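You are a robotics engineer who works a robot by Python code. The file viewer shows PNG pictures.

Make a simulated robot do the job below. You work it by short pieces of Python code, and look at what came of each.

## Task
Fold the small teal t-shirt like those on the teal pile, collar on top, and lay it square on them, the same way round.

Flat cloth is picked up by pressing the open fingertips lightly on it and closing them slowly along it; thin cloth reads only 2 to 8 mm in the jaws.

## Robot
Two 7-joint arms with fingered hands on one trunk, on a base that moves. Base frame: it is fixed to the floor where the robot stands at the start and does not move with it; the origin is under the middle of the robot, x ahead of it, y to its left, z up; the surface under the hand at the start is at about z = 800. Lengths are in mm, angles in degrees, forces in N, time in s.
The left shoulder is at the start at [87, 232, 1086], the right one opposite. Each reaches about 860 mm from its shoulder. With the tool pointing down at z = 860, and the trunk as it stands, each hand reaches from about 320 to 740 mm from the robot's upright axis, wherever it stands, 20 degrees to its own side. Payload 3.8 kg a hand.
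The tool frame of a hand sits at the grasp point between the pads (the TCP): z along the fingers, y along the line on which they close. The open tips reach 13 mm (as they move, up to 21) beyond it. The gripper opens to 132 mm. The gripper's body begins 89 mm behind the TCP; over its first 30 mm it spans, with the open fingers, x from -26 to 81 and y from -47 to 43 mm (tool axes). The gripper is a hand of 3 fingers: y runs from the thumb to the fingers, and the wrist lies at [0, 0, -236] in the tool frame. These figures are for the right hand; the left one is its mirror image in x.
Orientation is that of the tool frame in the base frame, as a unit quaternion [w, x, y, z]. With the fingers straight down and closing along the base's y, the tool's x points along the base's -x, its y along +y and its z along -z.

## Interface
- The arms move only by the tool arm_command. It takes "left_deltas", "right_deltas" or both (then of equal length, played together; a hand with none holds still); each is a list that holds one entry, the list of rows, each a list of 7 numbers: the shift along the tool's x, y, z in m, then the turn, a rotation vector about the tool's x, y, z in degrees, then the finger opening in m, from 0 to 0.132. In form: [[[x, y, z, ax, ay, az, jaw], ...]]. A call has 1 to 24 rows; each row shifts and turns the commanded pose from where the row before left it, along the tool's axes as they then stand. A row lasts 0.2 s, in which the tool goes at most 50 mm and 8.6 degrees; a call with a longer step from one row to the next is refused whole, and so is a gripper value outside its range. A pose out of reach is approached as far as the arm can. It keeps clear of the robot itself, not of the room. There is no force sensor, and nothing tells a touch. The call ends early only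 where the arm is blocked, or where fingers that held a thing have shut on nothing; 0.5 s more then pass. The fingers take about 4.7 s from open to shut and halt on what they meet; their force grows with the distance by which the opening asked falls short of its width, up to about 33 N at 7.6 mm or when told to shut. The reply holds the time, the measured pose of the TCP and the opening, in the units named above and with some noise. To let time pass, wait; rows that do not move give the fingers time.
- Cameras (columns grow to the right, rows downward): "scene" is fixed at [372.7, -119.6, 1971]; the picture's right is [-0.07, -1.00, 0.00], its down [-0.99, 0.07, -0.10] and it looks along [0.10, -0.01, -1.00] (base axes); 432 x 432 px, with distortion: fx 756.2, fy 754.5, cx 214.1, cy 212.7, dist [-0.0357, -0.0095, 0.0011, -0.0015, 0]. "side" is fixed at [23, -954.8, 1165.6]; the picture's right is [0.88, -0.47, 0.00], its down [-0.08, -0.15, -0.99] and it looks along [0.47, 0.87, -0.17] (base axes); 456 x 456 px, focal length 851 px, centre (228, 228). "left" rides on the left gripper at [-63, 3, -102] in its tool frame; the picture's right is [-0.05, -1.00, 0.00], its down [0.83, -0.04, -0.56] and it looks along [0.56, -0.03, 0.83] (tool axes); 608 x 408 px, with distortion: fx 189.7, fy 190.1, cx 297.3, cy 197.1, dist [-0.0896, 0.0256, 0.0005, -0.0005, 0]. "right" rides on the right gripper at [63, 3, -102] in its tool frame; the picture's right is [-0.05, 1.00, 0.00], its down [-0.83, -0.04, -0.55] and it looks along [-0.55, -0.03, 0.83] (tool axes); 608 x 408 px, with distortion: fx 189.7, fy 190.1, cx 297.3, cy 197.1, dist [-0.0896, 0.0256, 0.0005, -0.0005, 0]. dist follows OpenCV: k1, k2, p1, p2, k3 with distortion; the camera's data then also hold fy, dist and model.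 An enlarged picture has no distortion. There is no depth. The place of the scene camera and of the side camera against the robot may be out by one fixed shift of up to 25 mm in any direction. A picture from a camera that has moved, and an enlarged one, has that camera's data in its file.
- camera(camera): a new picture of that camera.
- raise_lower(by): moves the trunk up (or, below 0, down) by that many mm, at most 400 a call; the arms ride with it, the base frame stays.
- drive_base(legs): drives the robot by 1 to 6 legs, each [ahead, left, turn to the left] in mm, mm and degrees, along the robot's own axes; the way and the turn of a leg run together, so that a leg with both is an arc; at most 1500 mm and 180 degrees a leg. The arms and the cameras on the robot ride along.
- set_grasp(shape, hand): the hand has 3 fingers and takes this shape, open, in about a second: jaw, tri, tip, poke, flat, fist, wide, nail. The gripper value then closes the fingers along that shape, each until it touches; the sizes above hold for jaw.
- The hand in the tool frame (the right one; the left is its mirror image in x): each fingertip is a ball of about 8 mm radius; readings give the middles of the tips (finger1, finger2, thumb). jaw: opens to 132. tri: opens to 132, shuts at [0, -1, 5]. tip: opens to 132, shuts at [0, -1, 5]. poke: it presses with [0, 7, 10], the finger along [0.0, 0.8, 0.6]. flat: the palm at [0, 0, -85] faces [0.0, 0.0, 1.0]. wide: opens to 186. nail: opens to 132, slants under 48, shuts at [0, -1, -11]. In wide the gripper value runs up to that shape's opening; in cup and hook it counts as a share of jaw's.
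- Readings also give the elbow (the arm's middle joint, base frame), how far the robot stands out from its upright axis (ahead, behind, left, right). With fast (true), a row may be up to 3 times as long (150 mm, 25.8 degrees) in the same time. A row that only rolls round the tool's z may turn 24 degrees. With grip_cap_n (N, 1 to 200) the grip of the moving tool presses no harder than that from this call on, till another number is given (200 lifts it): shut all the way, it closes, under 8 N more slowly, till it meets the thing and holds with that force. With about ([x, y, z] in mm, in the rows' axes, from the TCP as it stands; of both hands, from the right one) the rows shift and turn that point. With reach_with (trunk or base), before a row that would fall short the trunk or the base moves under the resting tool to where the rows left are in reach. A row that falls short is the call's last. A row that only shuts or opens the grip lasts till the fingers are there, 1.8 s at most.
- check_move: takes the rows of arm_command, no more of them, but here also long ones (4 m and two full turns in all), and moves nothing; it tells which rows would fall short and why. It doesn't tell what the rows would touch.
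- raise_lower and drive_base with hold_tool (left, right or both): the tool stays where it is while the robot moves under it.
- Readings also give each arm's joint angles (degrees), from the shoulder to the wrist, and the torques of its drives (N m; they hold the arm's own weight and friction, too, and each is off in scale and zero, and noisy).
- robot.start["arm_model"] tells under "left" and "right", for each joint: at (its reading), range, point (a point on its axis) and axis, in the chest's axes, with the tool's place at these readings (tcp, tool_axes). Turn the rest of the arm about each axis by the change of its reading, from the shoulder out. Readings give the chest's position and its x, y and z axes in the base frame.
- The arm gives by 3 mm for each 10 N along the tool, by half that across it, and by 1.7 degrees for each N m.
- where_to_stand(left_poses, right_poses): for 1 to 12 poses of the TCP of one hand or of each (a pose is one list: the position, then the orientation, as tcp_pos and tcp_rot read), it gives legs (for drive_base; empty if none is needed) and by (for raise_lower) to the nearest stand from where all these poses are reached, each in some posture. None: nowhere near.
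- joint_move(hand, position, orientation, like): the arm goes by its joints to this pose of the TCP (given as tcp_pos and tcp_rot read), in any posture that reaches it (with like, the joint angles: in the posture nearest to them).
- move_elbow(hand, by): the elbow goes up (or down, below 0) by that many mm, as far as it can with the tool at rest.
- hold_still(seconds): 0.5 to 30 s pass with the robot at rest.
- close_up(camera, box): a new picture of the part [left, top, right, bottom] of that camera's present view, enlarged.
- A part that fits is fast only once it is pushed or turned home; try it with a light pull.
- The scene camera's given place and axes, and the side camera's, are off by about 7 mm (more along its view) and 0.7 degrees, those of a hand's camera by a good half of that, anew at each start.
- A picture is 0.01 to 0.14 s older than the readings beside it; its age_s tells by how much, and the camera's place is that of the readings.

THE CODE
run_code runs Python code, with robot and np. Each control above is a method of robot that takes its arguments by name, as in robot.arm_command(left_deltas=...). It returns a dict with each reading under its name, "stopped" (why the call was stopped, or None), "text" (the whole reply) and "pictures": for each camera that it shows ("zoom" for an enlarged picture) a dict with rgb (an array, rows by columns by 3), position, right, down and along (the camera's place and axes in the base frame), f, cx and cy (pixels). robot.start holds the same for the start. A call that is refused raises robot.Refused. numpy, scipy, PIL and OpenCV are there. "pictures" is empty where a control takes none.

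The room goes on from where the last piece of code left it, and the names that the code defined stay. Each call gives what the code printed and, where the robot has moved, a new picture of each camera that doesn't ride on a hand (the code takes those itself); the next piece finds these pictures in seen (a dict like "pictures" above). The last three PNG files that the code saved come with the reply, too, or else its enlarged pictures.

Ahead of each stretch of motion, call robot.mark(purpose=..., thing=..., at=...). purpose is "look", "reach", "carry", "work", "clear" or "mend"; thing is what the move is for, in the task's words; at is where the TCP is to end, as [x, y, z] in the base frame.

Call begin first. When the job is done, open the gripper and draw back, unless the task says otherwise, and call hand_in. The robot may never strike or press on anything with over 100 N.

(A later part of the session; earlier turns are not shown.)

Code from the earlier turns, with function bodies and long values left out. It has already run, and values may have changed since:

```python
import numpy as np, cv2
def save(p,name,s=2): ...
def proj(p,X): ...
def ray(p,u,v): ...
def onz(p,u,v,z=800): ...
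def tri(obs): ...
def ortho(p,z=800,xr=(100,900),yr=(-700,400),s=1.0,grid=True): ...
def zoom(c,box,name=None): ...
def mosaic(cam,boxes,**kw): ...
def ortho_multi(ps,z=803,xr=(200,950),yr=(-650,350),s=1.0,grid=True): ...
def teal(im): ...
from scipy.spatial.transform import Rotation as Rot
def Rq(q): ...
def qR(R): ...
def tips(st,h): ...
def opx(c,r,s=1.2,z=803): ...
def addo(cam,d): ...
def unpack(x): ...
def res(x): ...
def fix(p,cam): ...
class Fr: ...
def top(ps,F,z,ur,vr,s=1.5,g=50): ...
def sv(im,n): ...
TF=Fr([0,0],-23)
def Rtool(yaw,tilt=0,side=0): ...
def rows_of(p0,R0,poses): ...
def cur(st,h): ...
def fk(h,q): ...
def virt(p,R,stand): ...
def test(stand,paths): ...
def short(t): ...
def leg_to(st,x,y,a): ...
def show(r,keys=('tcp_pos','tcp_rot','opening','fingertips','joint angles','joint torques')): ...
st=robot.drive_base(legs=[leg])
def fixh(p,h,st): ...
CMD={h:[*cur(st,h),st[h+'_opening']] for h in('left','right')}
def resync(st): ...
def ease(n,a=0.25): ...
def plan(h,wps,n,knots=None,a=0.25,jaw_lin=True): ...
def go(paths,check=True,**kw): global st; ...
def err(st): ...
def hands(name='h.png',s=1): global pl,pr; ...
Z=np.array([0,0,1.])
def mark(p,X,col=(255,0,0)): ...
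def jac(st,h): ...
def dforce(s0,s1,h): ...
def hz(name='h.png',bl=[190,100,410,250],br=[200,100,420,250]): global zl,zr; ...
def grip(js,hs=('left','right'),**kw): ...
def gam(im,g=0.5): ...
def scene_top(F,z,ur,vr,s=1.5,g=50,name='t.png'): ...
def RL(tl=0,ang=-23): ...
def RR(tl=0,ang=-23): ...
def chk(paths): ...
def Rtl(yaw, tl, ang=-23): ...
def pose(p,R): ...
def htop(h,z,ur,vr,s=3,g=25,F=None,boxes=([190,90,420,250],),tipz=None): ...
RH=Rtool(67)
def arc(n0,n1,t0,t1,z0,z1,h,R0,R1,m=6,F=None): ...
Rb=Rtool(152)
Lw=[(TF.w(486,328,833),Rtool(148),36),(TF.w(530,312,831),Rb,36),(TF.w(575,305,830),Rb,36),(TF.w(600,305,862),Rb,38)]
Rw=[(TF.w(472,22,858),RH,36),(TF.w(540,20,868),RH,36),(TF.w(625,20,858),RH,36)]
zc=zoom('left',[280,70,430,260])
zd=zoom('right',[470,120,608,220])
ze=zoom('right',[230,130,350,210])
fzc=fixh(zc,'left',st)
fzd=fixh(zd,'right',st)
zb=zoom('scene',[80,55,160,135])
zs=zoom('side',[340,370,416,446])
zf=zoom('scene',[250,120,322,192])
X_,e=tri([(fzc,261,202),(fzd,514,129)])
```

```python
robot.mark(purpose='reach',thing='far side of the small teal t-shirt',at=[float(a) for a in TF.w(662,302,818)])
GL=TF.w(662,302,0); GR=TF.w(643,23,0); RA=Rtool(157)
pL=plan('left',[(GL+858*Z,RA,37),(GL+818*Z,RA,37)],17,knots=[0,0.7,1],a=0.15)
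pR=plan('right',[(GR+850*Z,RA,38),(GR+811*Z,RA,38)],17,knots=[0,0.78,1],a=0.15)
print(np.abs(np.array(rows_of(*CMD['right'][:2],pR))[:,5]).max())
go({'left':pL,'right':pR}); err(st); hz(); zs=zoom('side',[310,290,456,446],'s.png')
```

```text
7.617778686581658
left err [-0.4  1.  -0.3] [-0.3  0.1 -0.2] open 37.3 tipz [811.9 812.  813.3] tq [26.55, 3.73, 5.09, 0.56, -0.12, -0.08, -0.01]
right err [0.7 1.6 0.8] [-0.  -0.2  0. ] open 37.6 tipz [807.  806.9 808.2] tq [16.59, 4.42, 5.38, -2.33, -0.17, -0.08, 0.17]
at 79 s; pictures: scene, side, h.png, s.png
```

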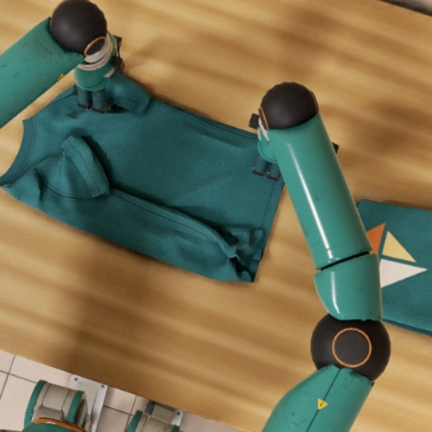

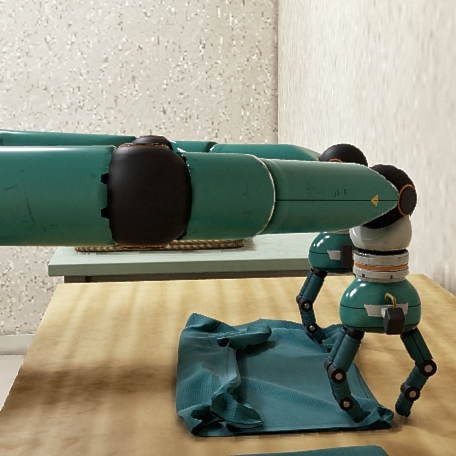

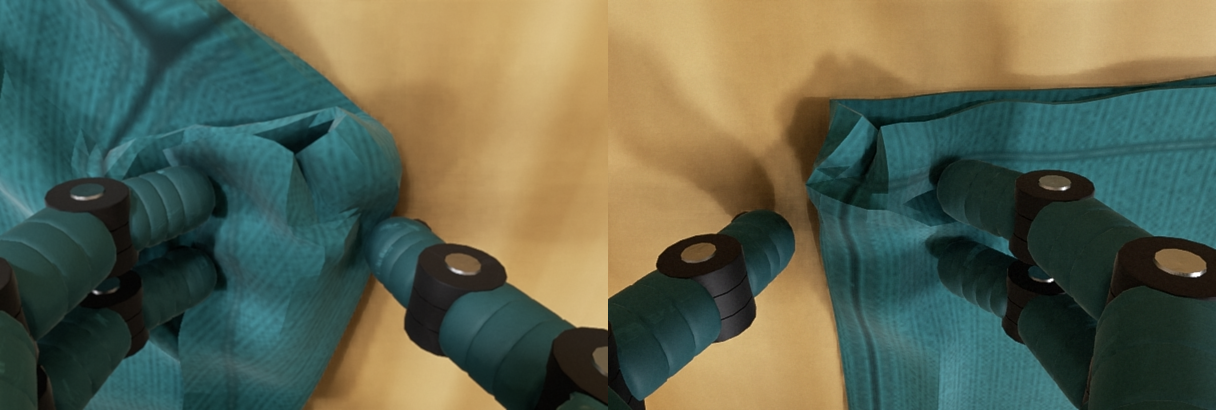

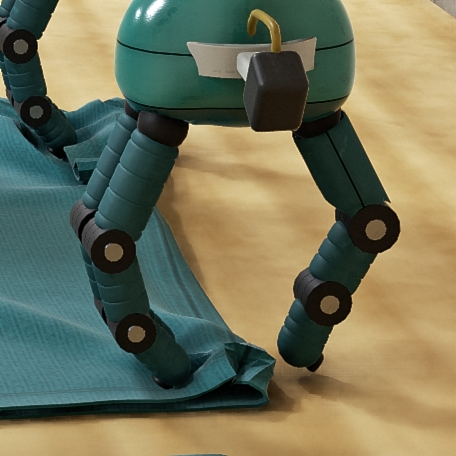

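```python
seq=((0,30),(0,24),(0,18),(-0.5,12),(-1,0),(-1,0),(-1,0))
go({'left':[(GL+(818+d)*Z,RA,j) for d,j in seq],'right':[(GR+(811+d)*Z,RA,j) for d,j in seq]},check=False); err(st); print(st['left_fingertips'],st['right_fingertips'])
hz(); zs=zoom('side',[310,290,456,446],'s.png')
```

```text
left err [-0.4  1.  -0.2] [-0.3  0.1 -0.2] open 8.2 tipz [813.6 812.3 817.6] tq [26.95, 3.78, 5.28, 0.54, -0.14, -0.09, -0.01]
right err [1.  1.8 0. ] [-0.  -0.2  0. ] open 9.2 tipz [807.2 807.  811.3] tq [17.48, 4.74, 5.66, -2.16, -0.28, -0.05, 0.23]
[[-11.8, 8.0, 3.2], [11.8, 8.1, 4.6], [-0.1, -4.0, -0.8]] [[12.5, 7.3, 2.8], [-12.1, 7.8, 3.0], [0.2, -2.5, -1.3]]
at 82 s; pictures: scene, side, h.png, s.png
```

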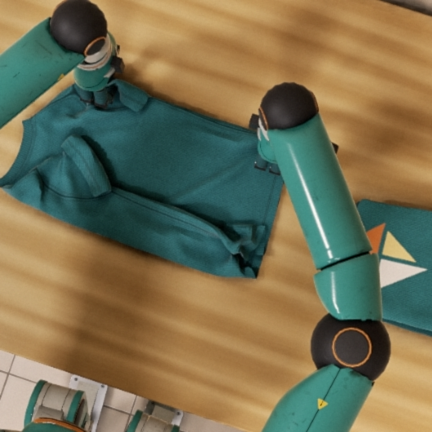

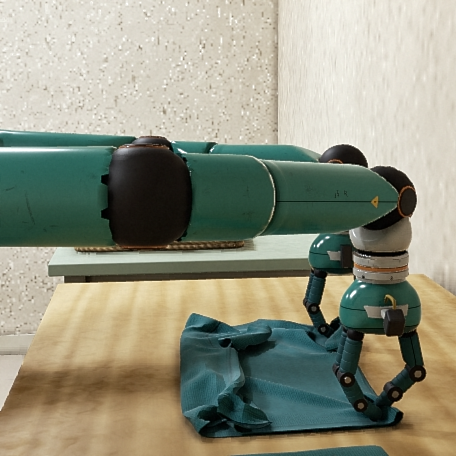

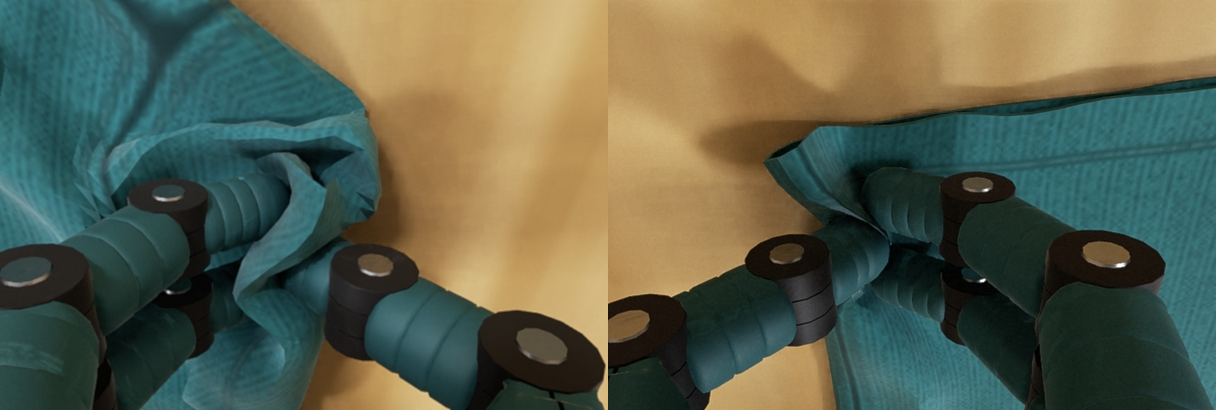

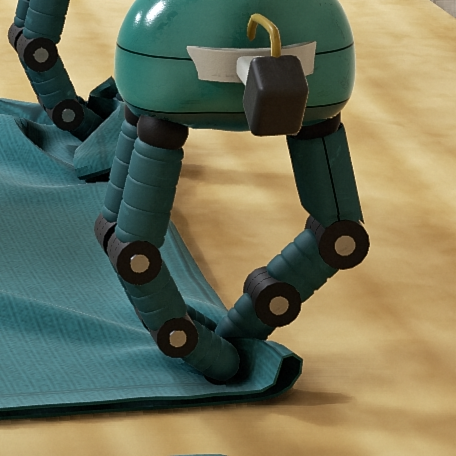

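```python
robot.mark(purpose='work',thing='far side of the small teal t-shirt',at=[float(a) for a in TF.w(500,303,845)])
Lw=[(TF.w(652,302,862),RL(3),0),(TF.w(612,302,900),RL(8),0)]
Rw=[(TF.w(638,23,836),RL(10),0),(TF.w(612,24,858),RL(27),0)]
go({'left':plan('left',Lw,8,knots=[0,.5,1],a=0.35),'right':plan('right',Rw,8,knots=[0,.5,1],a=0.35)})
err(st); hands(); scene_top(TF,808,(360,740),(-60,480),s=1.8); za=zoom('side',[250,270,430,450],'s.png')
```

```text
left err [-0.1  0.8  0. ] [-0.2  0.1 -0.2] open 8.2 tipz [895.7 894.4 901. ] tq [24.53, 3.44, 7.21, -0.24, -0.28, -0.18, -0.05]
right err [ 1.2  2.  -0. ] [-0.1 -0.3  0.2] open 5.9 tipz [851.5 850.5 860.3] tq [14.46, 4.54, 7.34, -2.68, -0.52, -0.03, 0.14]
at 84 s; pictures: scene, side, h.png, t.png, s.png
```

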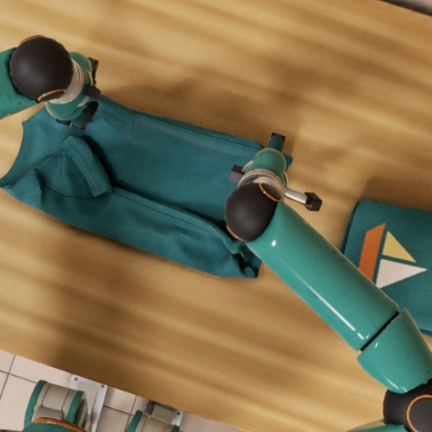

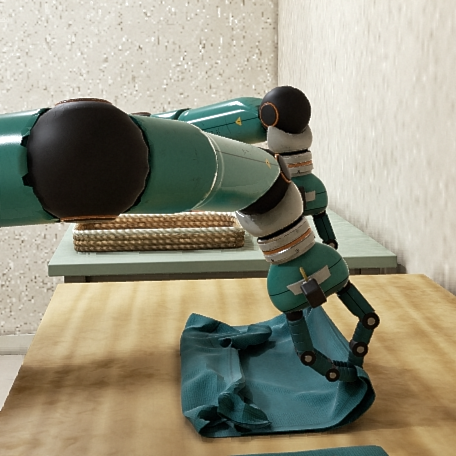

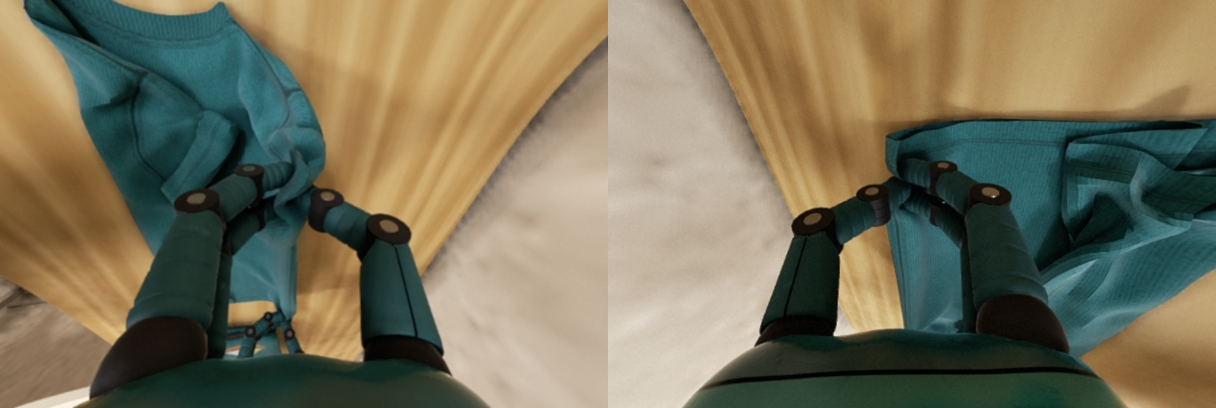

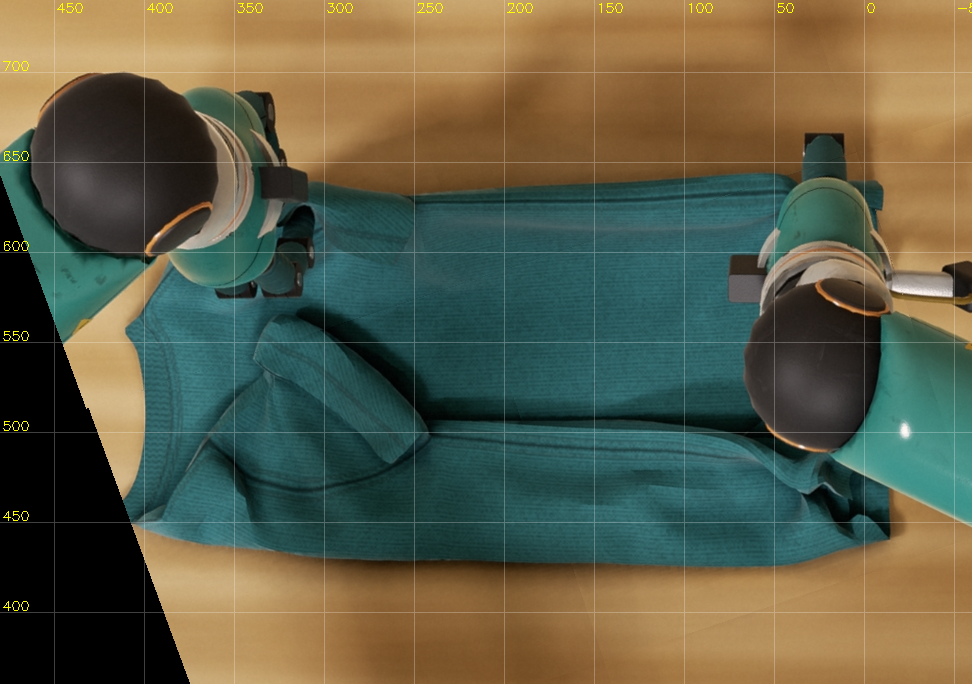

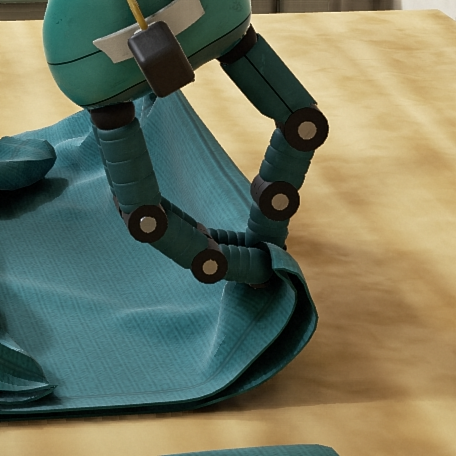

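```python
Lw=[(TF.w(565,302,892),RL(8),0),(TF.w(525,302,866),RL(8),0)]
Rw=[(TF.w(584,24,857),RL(38),0),(TF.w(560,24,845),RL(47),0)]
go({'left':plan('left',Lw,8,knots=[0,.5,1],a=0.35),'right':plan('right',Rw,8,knots=[0,.5,1],a=0.35)})
err(st); hands(); scene_top(TF,810,(360,740),(-60,480),s=1.8); za=zoom('side',[190,270,370,450],'s.png')
```

```text
left err [ 0.3  0.9 -0.4] [-0.3  0.2 -0.2] open 8.2 tipz [861.3 860.  866.6] tq [21.44, 3.88, 7.91, -0.67, -0.18, -0.11, -0.02]
right err [0.2 1.5 0.3] [-0.1  0.  -0.1] open 5.9 tipz [837.6 836.3 848. ] tq [12.14, 3.93, 6.34, -1.25, -0.9, -0.31, 0.22]
at 86 s; pictures: scene, side, h.png, t.png, s.png
```

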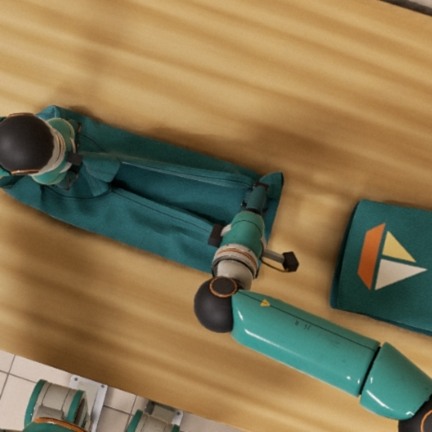

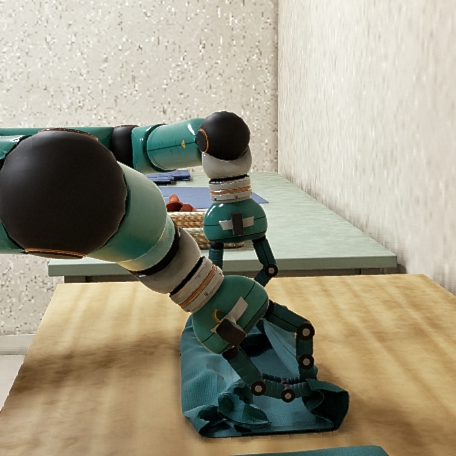

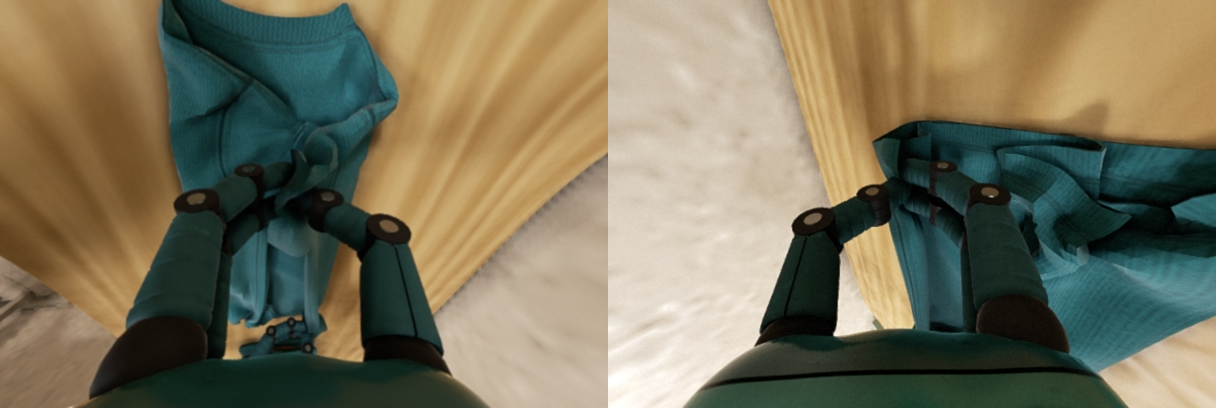

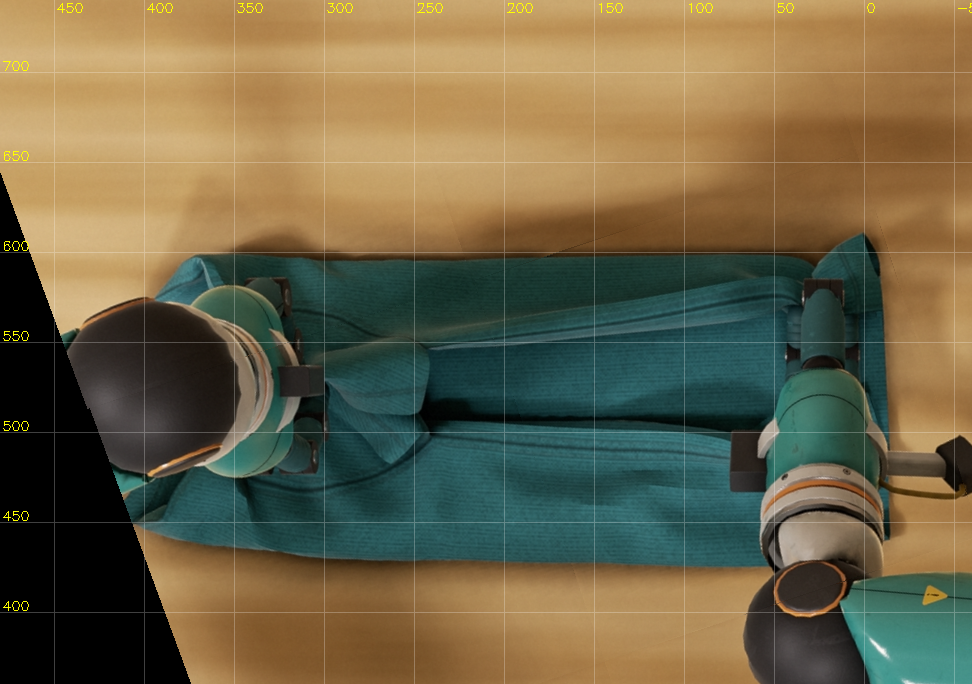

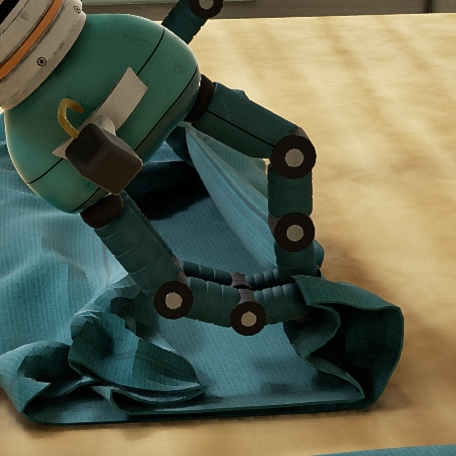

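```python
go({'left':plan('left',[(TF.w(517,302,845),RL(8),0)],4,a=0.45)+[(TF.w(517,302,845),RL(8),j) for j in (12,22,30)],
    'right':plan('right',[(TF.w(549,24,836),RL(48),0)],4,a=0.45)+[(TF.w(549,24,836),RL(48),j) for j in (10,18,24)]})
err(st); za=zoom('side',[190,270,370,450])
robot.mark(purpose='clear',thing='far side of the small teal t-shirt',at=[float(a) for a in TF.w(505,24,890)])
go({'left':plan('left',[(TF.w(508,304,865),RL(8),34),(TF.w(520,325,905),RL(5,-35),36)],7,knots=[0,.4,1]),'right':plan('right',[(TF.w(525,24,856),RL(46),28),(TF.w(490,40,905),RL(32,-33),34)],7,knots=[0,.4,1])})
err(st); hands(); scene_top(TF,810,(360,740),(-60,480),s=1.8); zb=zoom('side',[190,270,370,450]); sv(np.hstack([za['rgb'],zb['rgb']]),'s.png')
```

```text
left err [ 0.2  0.9 -0.2] [-0.   0.2 -0.2] open 28.4 tipz [836.9 836.9 844. ] tq [21.15, 3.57, 7.9, -0.09, -0.2, -0.09, -0.03]
right err [ 0.7  1.7 -0.2] [-0.2 -0.2  0. ] open 22.4 tipz [817.1 816.9 848.4] tq [12.11, 4.34, 6.28, -1.3, -0.83, -0.2, 0.18]
left err [-0.4  0.6 -0.2] [-0.2  0.3 -0.2] open 34.6 tipz [897.5 896.3 902.8] tq [21.85, 4.31, 8.08, -0.55, -0.17, -0.05, 0.04]
right err [0.8 2.1 0.6] [-0.1 -0.3 -0.2] open 31.4 tipz [887.9 887.1 916.2] tq [12.57, 2.65, 6.37, -2.31, -0.66, -0.27, 0.19]
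at 90 s; pictures: scene, side, h.png, t.png, s.png
```

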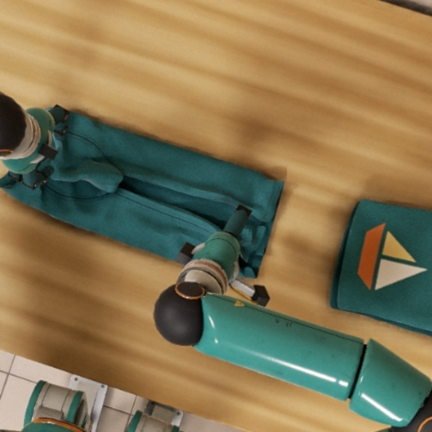

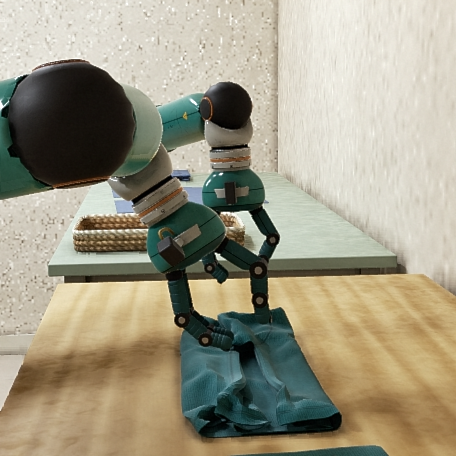

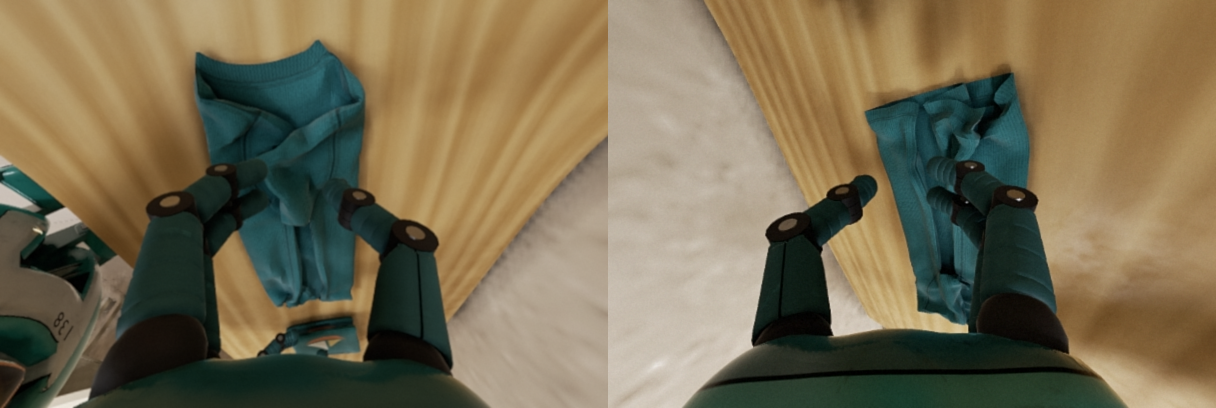

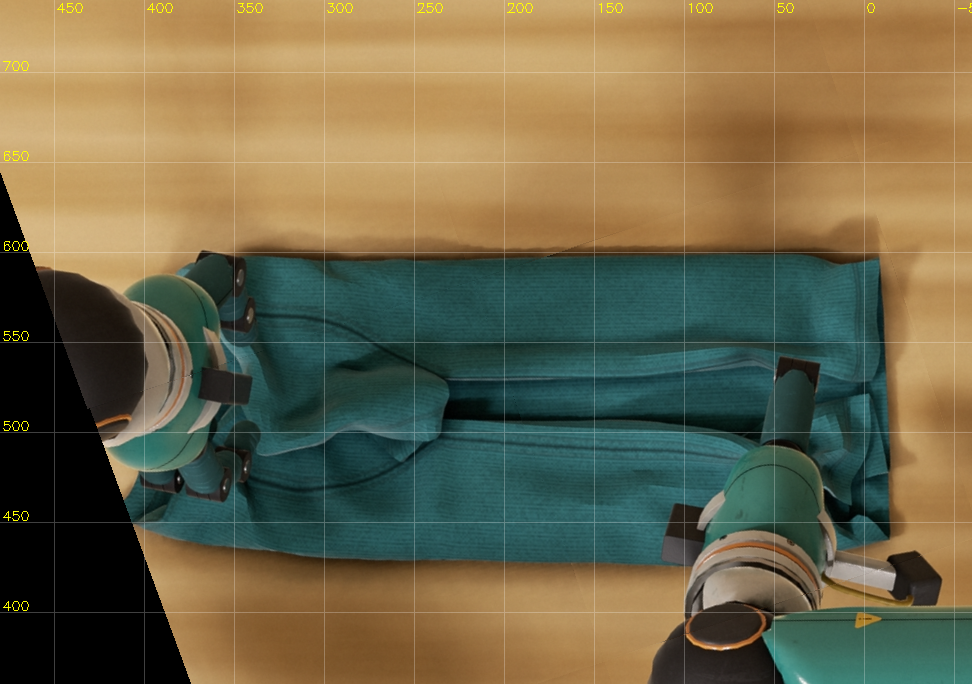

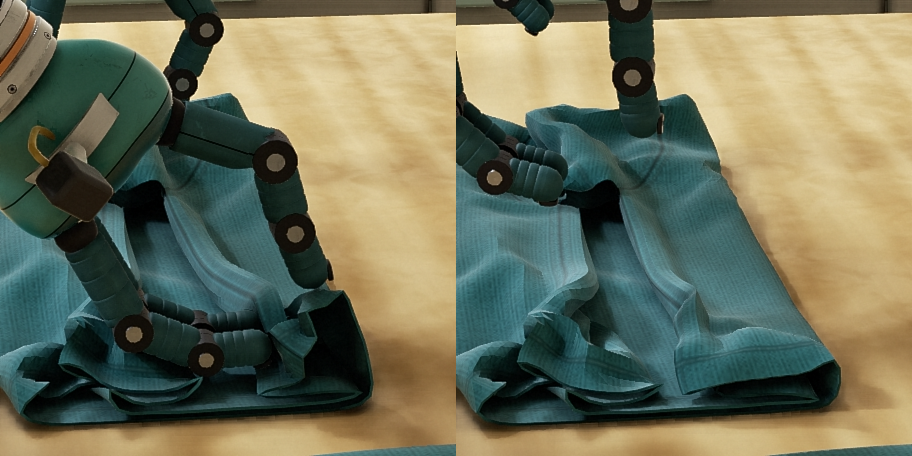

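```python
zc=zoom('left',[180,25,390,235]); save(gam(zc['rgb'],0.7),'a.png',2)
sv(htop('left',812,(400,630),(230,450),s=3.5,boxes=([180,25,390,235],)),'b.png')
zd=zoom('right',[240,55,440,320]); save(gam(zd['rgb'],0.7),'c.png',2)
for tR in (0,12,22):
  for tL in (0,10):
    Lw=[(TF.w(584,355,870),RR(0),36),(TF.w(584,355,812),RR(0),36),(TF.w(584,300,885),RR(tL),0),(TF.w(584,150,890),RR(tL),0),(TF.w(584,25,850),RR(tL),0)]
    Rw=[(TF.w(452,372,870),RR(0),36),(TF.w(452,372,812),RR(0),36),(TF.w(452,317,885),RR(tR),0),(TF.w(452,167,890),RR(tR),0),(TF.w(452,42,850),RR(tR),0)]
    print(tR,tL,chk({'left':Lw,'right':Rw}))
```

```text
0 0 left hand would fall short: row 5 (row 5: the arm would meet the other arm; short by 25.0 mm and 0.0 degrees; no clear posture reaches the last pose from here; it does with the base 71.0 mm ahead and -71.0 to the left; it does with the tool turned by [-14.0, -6.0, 0.0] degrees about the base axes; with reach_with the robot looks for a place from which the rows are in reach)
0 10 left hand would fall short: row 3, 4, 5 (row 3: the arm would meet the other arm; short by 26.0 mm and 3.0 degrees; another posture of the arm reaches the last pose; with reach_with the robot looks for a place from which the rows are in reach)
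12 0 left hand would fall short: row 5 (row 5: the arm is stretched; short by 23.0 mm and 0.0 degrees; no clear posture reaches the last pose from here; it does with the base 71.0 mm ahead and -71.0 to the left; it does with the tool turned by [-14.0, -6.0, 0.0] degrees about the base axes; with reach_with the robot looks for a place from which the rows are in reach)
12 10 every row is in reach
22 0 left hand would fall short: row 5 (row 5: the arm is stretched; short by 23.0 mm and 0.0 degrees; no clear posture reaches the last pose from here; it does with the base 71.0 mm ahead and -71.0 to the left; it does with the tool turned by [-14.0, -6.0, 0.0] degrees about the base axes; with reach_with the robot looks for a place from which the rows are in reach)
22 10 every row is in reach
at 90 s; pictures: scene, side, a.png, b.png, c.png
```

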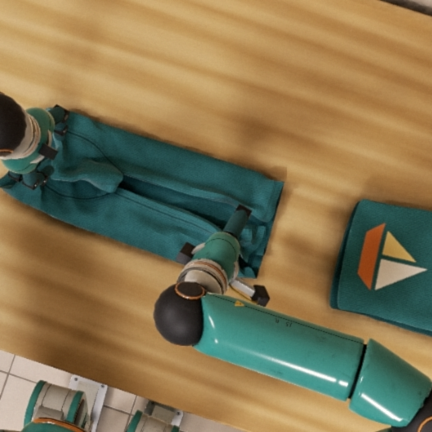

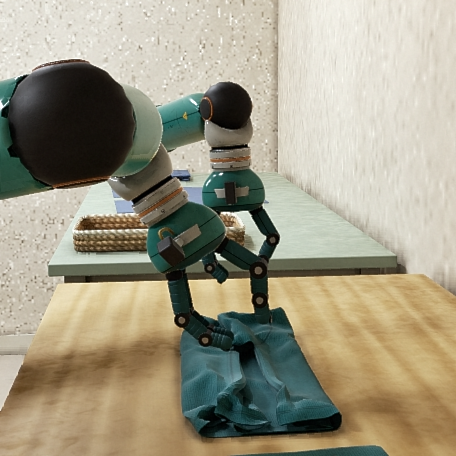

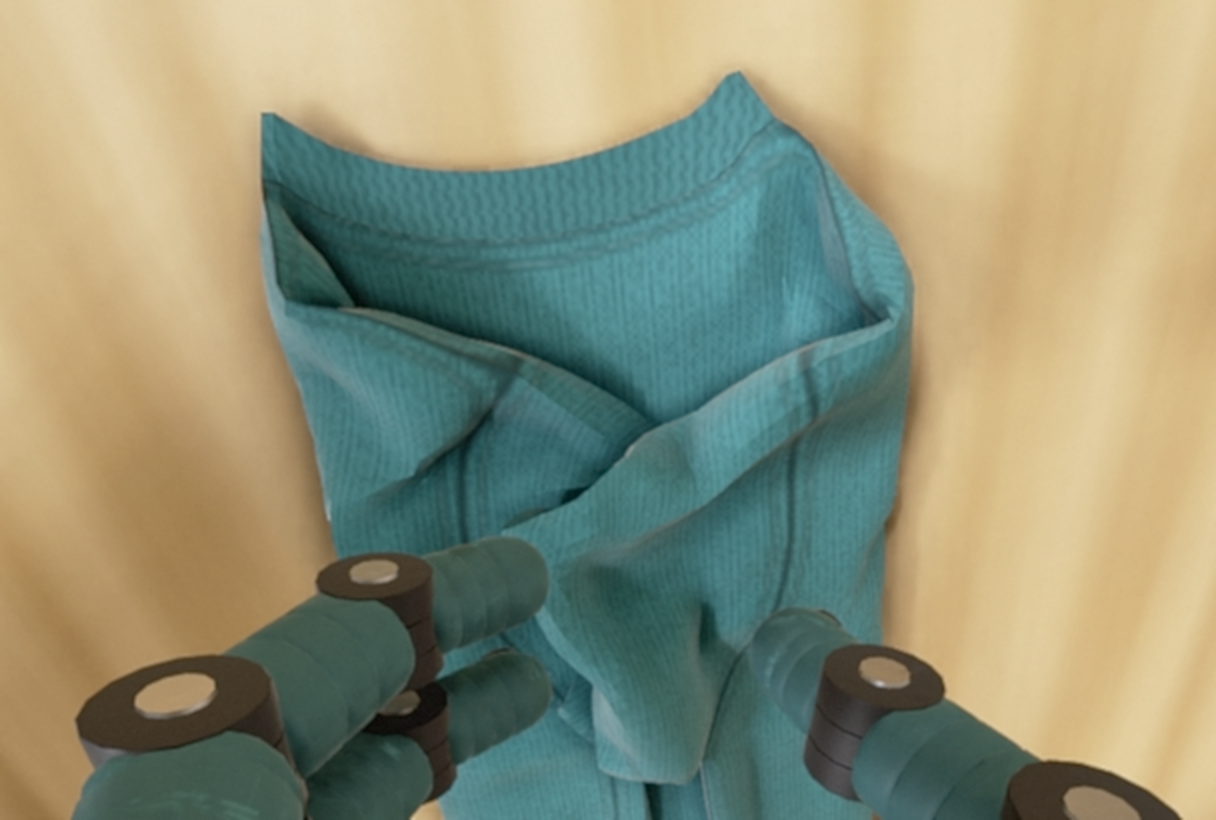

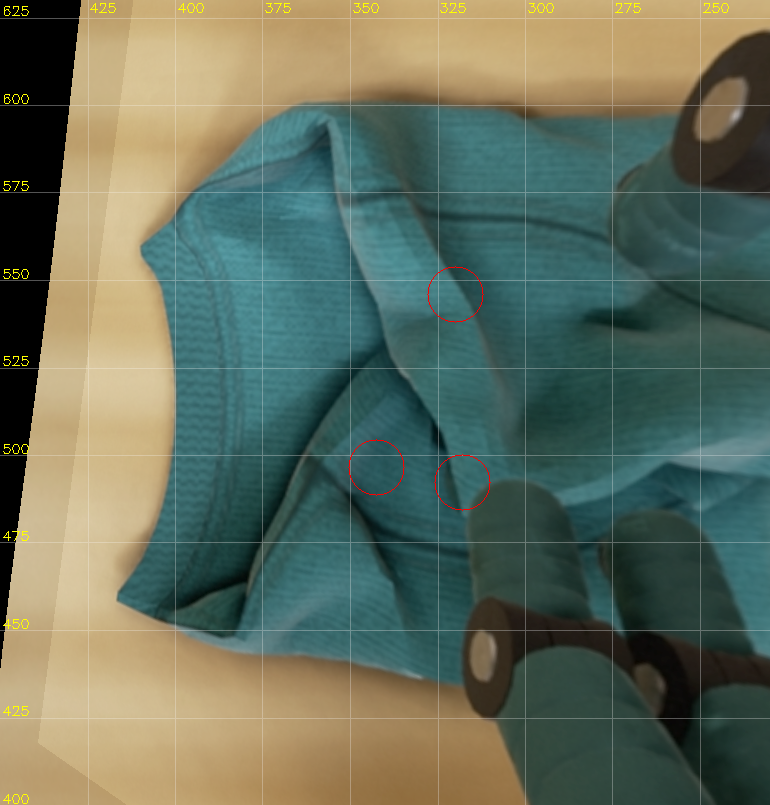

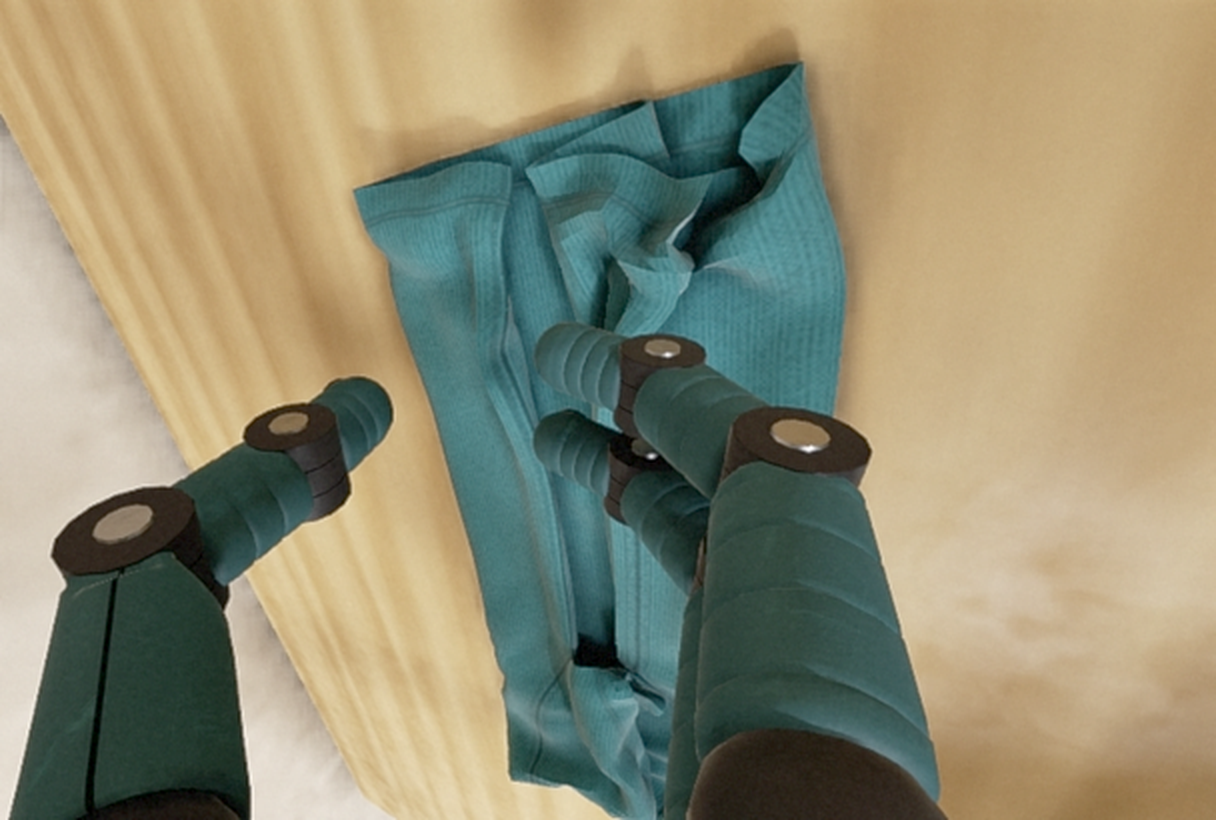

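```python
def RT(tl=0,lean=0,ang=-23):
    """closing along the strip; tl: tips away from robot; lean: wrist toward -t (tips toward +t)"""
    a=np.radians(ang); nax=np.array([np.cos(a),np.sin(a),0])
    return Rot.from_rotvec(nax*np.radians(lean))*RR(tl,ang)
print(TF.l(RT(0,45).apply([0,0,1])))
D=200
for tR,tL in ((12,6),(16,10),(20,10)):
    Lw=[(TF.w(584,352,870),RT(),36),(TF.w(584,352,812),RT(),36),(TF.w(584,340,860),RT(0,12),0),(TF.w(584,290,905),RT(tL/2,35),0),(TF.w(584,50+D,850),RT(tL,55),0)]
    Rw=[(TF.w(456,364,870),RT(),36),(TF.w(456,364,812),RT(),36),(TF.w(456,352,860),RT(tR/2,12),0),(TF.w(456,285,905),RT(tR,35),0),(TF.w(456,38+D,850),RT(tR,55),0)]
    print(tR,tL,chk({'left':Lw,'right':Rw}))
```

```text
[-3.80868559e-17  7.07106781e-01 -7.07106781e-01]
12 6 every row is in reach
16 10 every row is in reach
20 10 every row is in reach
at 90 s; pictures: scene, side
```

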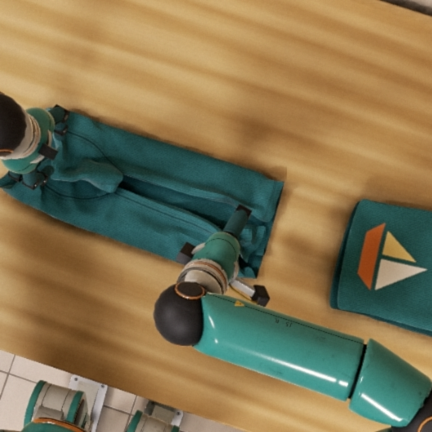

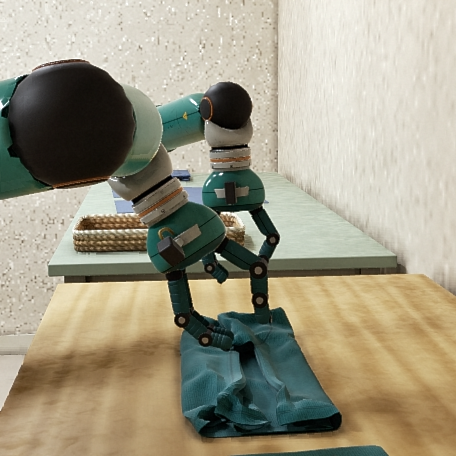

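```python
robot.mark(purpose='reach',thing='shoulders of the small teal t-shirt',at=[float(a) for a in TF.w(584,352,812)])
pL=plan('left',[(TF.w(580,349,885),Rtool(82),36),(TF.w(584,352,855),RT(),36)],15,knots=[0,0.72,1],a=0.2)
pR=plan('right',[(TF.w(452,300,898),Rtl(83,6),36),(TF.w(456,364,860),RT(),36)],15,knots=[0,0.74,1],a=0.2)
for h,p in (('left',pL),('right',pR)): r_=np.array(rows_of(*CMD[h][:2],p)); print(np.linalg.norm(r_[:,3:6],axis=1).max(),np.linalg.norm(r_[:,:3],axis=1).max())
go({'left':pL,'right':pR}); err(st); hands()
sv(np.hstack([htop('left',812,(520,660),(290,440),s=4),htop('right',812,(390,530),(290,440),s=4)]),'a.png')
```

```text
6.844683336563164 0.009595924373474778
7.259057434013924 0.030812414733625074
left err [ 0.3  0.6 -0.5] [-0.1  0.1 -0. ] open 34.6 tipz [849.4 848.1 850.3] tq [23.47, 4.35, 7.86, 0.21, -0.1, -0.05, 0.04]
right err [0.3 1.6 0.7] [-0.1  0.2 -0.2] open 33.0 tipz [855.4 855.1 856.1] tq [15.5, 5.7, 5.74, -1.51, -0.31, 0.03, 0.18]
at 94 s; pictures: scene, side, h.png, a.png
```

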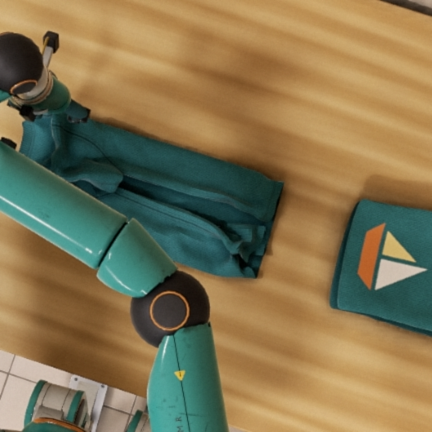

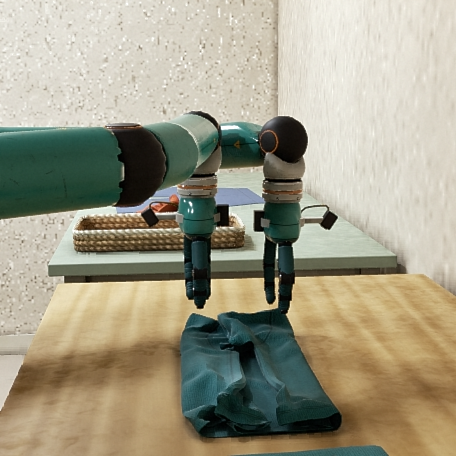

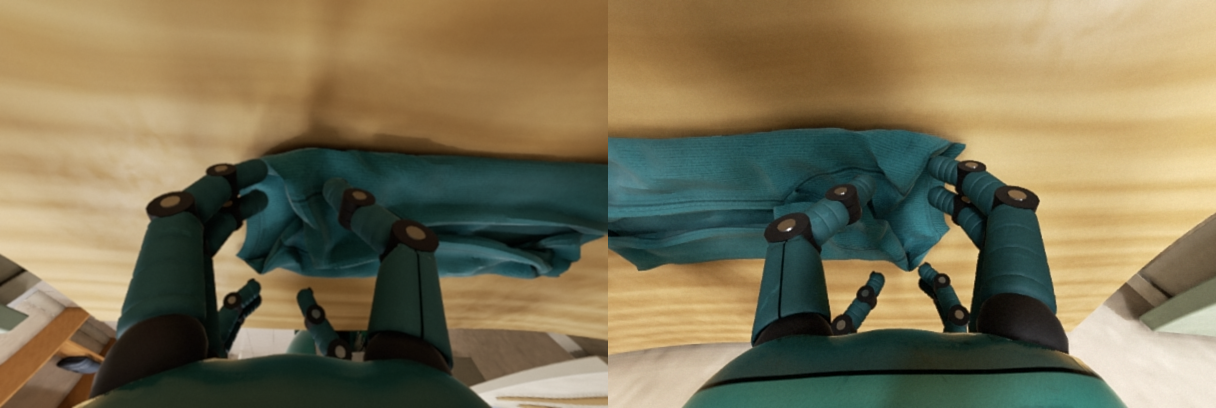

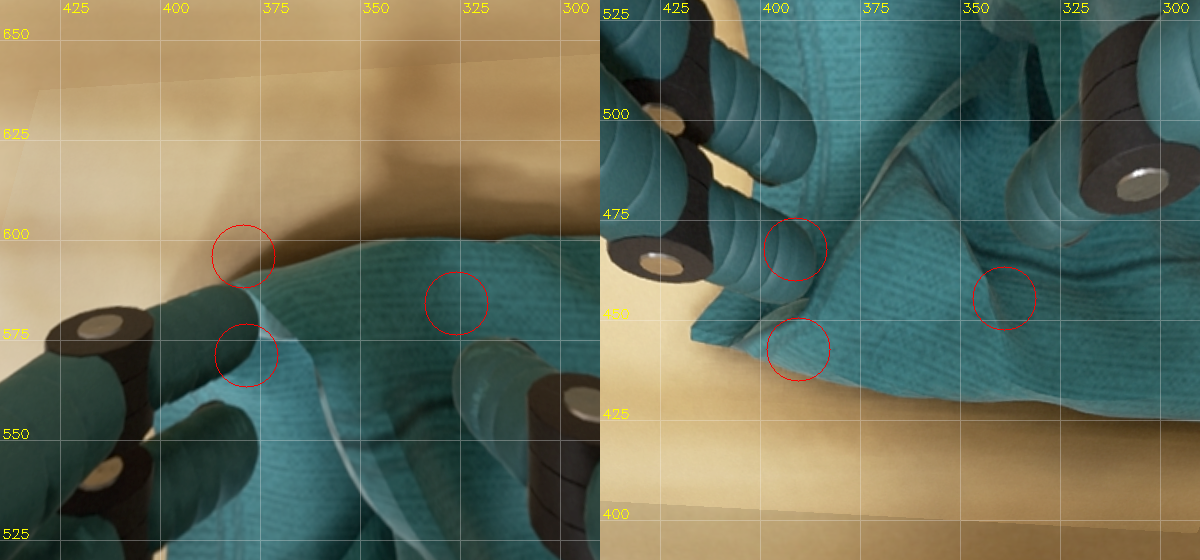

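```python
GL=TF.w(579,350,0); GR=TF.w(455,362,0)
go({'left':plan('left',[(GL+832*Z,RT(),37),(GL+813*Z,RT(),37)],6),'right':plan('right',[(GR+835*Z,RT(),37),(GR+812*Z,RT(),37)],6)}); err(st)
seq=((0,30),(0,24),(0,18),(-0.5,12),(-1,0),(-1,0),(-1,0))
go({'left':[(GL+(813+d)*Z,RT(),j) for d,j in seq],'right':[(GR+(812+d)*Z,RT(),j) for d,j in seq]},check=False); err(st); print(st['left_fingertips'],st['right_fingertips'])
hz(bl=[190,100,410,300],br=[200,100,420,300]); zs=zoom('side',[170,280,320,400],'s.png')
```

```text
left err [-0.1 -0.1  2.6] [ 0.2 -0.  -0. ] open 35.6 tipz [810.4 809.  811.8] tq [19.16, 4.13, 6.01, 0.29, -0.06, 0.0, -0.02]
right err [0.8 2.1 2. ] [-0.1  0.1 -0.2] open 35.0 tipz [807.9 808.2 809.6] tq [14.13, 3.32, 4.77, -1.26, -0.08, -0.07, 0.24]
left err [-0.4  1.   0.9] [ 0.   0.1 -0.2] open 10.2 tipz [810.5 810.9 813.1] tq [22.39, 3.99, 6.88, 0.47, -0.05, -0.16, -0.01]
right err [0.5 2.3 1.5] [-0.2  0.2 -0.2] open 8.9 tipz [810.7 810.3 812.4] tq [15.04, 4.08, 5.35, -1.03, -0.15, -0.16, 0.18]
[[-12.5, 9.0, 2.4], [11.7, 5.9, 2.0], [-0.1, -4.5, -0.2]] [[12.3, 5.5, 1.9], [-12.7, 7.2, 2.2], [-0.5, -4.3, 0.1]]
at 97 s; pictures: scene, side, h.png, s.png
```

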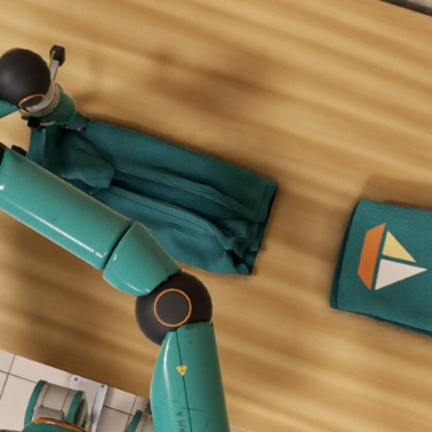

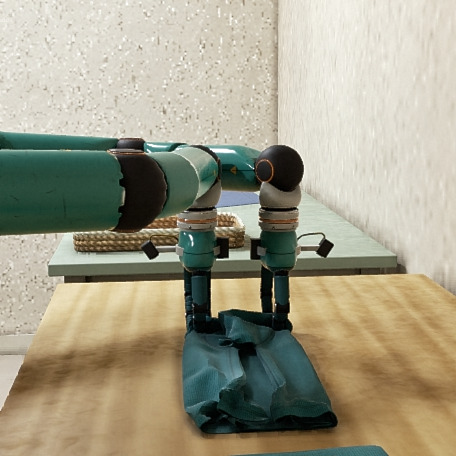

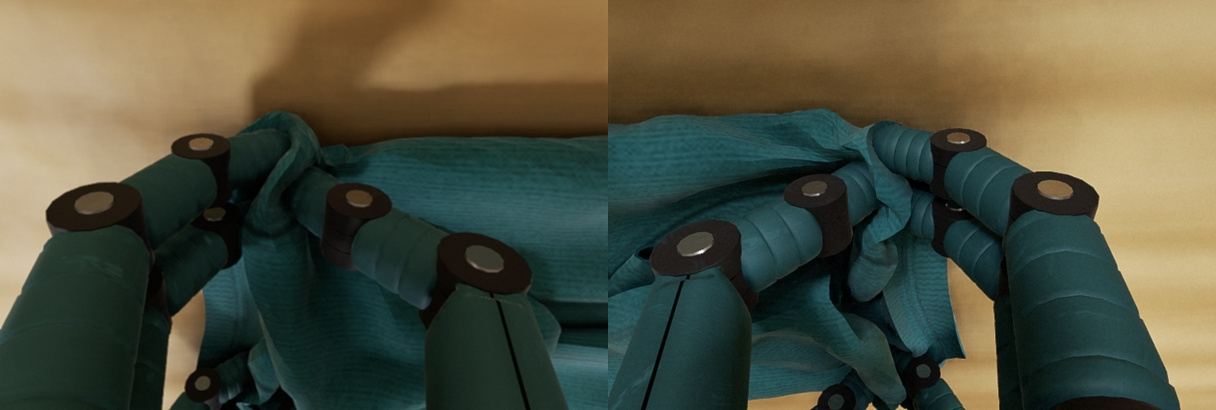

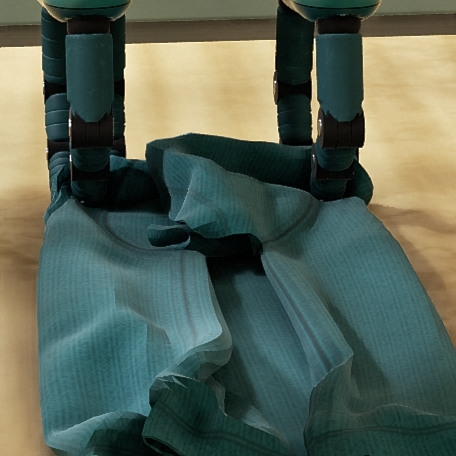

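```python
robot.mark(purpose='work',thing='collar half of the small teal t-shirt',at=[float(a) for a in TF.w(582,70,850)])
Lw=[(TF.w(580,340,862),RT(0,12),0),(TF.w(582,298,915),RT(3,36),0)]
Rw=[(TF.w(453,351,862),RT(6,12),0),(TF.w(450,305,918),RT(13,36),0)]
go({'left':plan('left',Lw,9,knots=[0,.42,1],a=0.3),'right':plan('right',Rw,9,knots=[0,.42,1],a=0.3)})
err(st); hands(); zs=zoom('side',[150,250,360,456],'s.png')
```

```text
left err [ 0.1  0.7 -0.1] [0.  0.1 0.2] open 9.6 tipz [918.7 916.3 912.4] tq [25.22, 3.62, 6.22, -2.6, -0.5, 0.16, 0.05]
right err [0.7 1.8 0. ] [-0.   0.3 -0.2] open 8.2 tipz [917.5 922.8 915.5] tq [14.83, 3.21, 7.53, -1.47, -0.31, 0.33, 0.17]
at 100 s; pictures: scene, side, h.png, s.png
```

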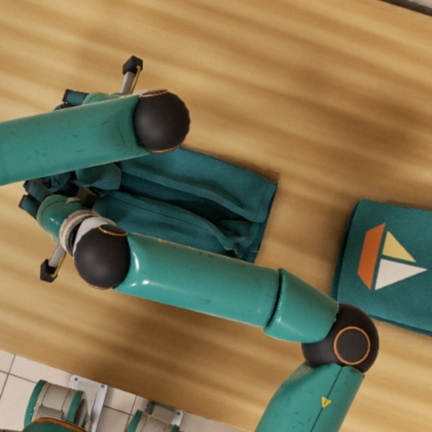

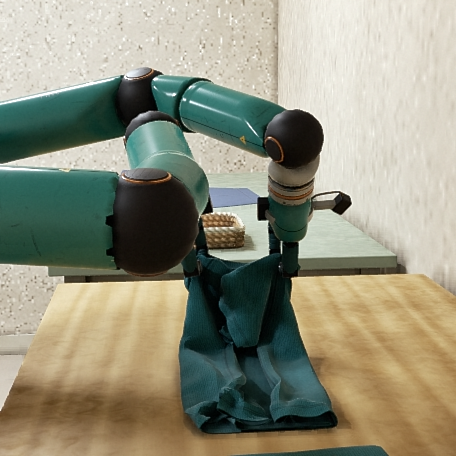

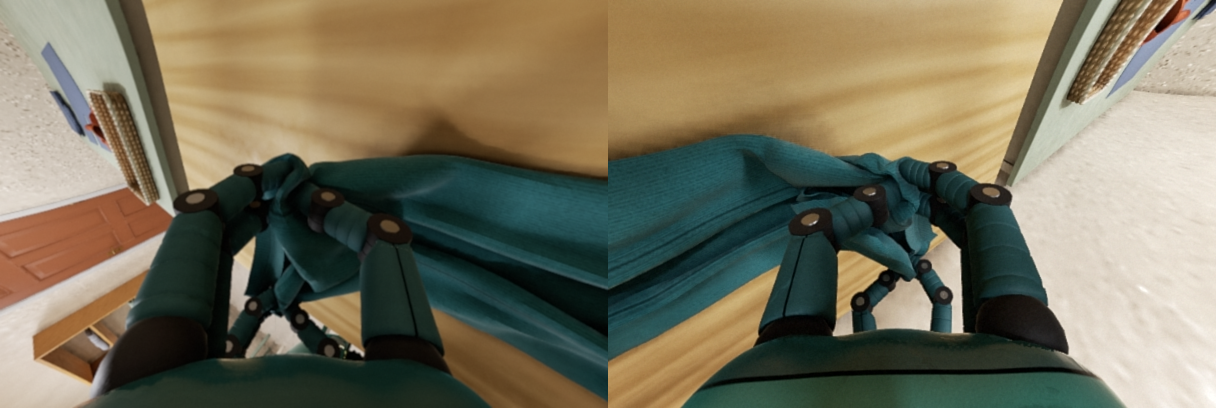

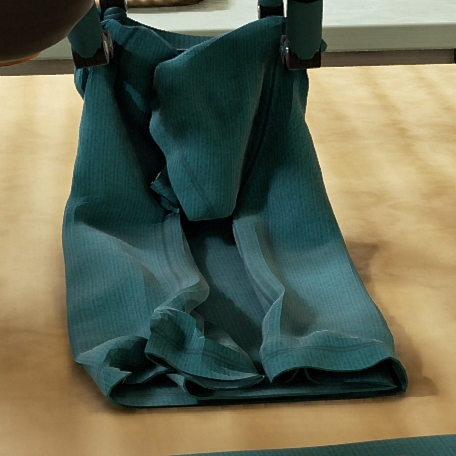

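```python
def after_base(st_old,st_new):
    x0,y0,a0=st_old['robot x, y, heading']; x1,y1,a1=st_new['robot x, y, heading']
    Zr=Rot.from_euler('z',a1-a0,degrees=True)
    for h in CMD:
        CMD[h][0]=Zr.apply(CMD[h][0]-[x0,y0,0])+[x1,y1,0]; CMD[h][1]=Zr*CMD[h][1]
s0=st; st=robot.drive_base(legs=[[0,-150,0]]); print(st['stopped'],st['robot x, y, heading']); after_base(s0,st); err(st)
print(TF.l(CMD['left'][0]),TF.l(CMD['right'][0]))
hands(); zs=zoom('side',[150,250,360,456],'s.png'); scene_top(TF,815,(380,680),(-80,380),s=2.2);
```

```text
None [-5.3, 26.3, -22.7]
left err [ 0.1 -1.9 -0.5] [0.  0.1 0.2] open 9.6 tipz [918.3 915.9 912. ] tq [25.69, 4.12, 6.03, -2.41, -0.5, 0.27, 0.02]
right err [ 0.5 -0.6 -0.1] [-0.   0.3 -0.3] open 8.2 tipz [917.4 922.7 915.5] tq [14.68, 3.36, 7.18, -1.37, -0.35, 0.36, 0.24]
[581.3824023  151.78166144 915.        ] [449.37038605 158.55126744 918.        ]
at 103 s; pictures: scene, side, h.png, s.png, t.png
```

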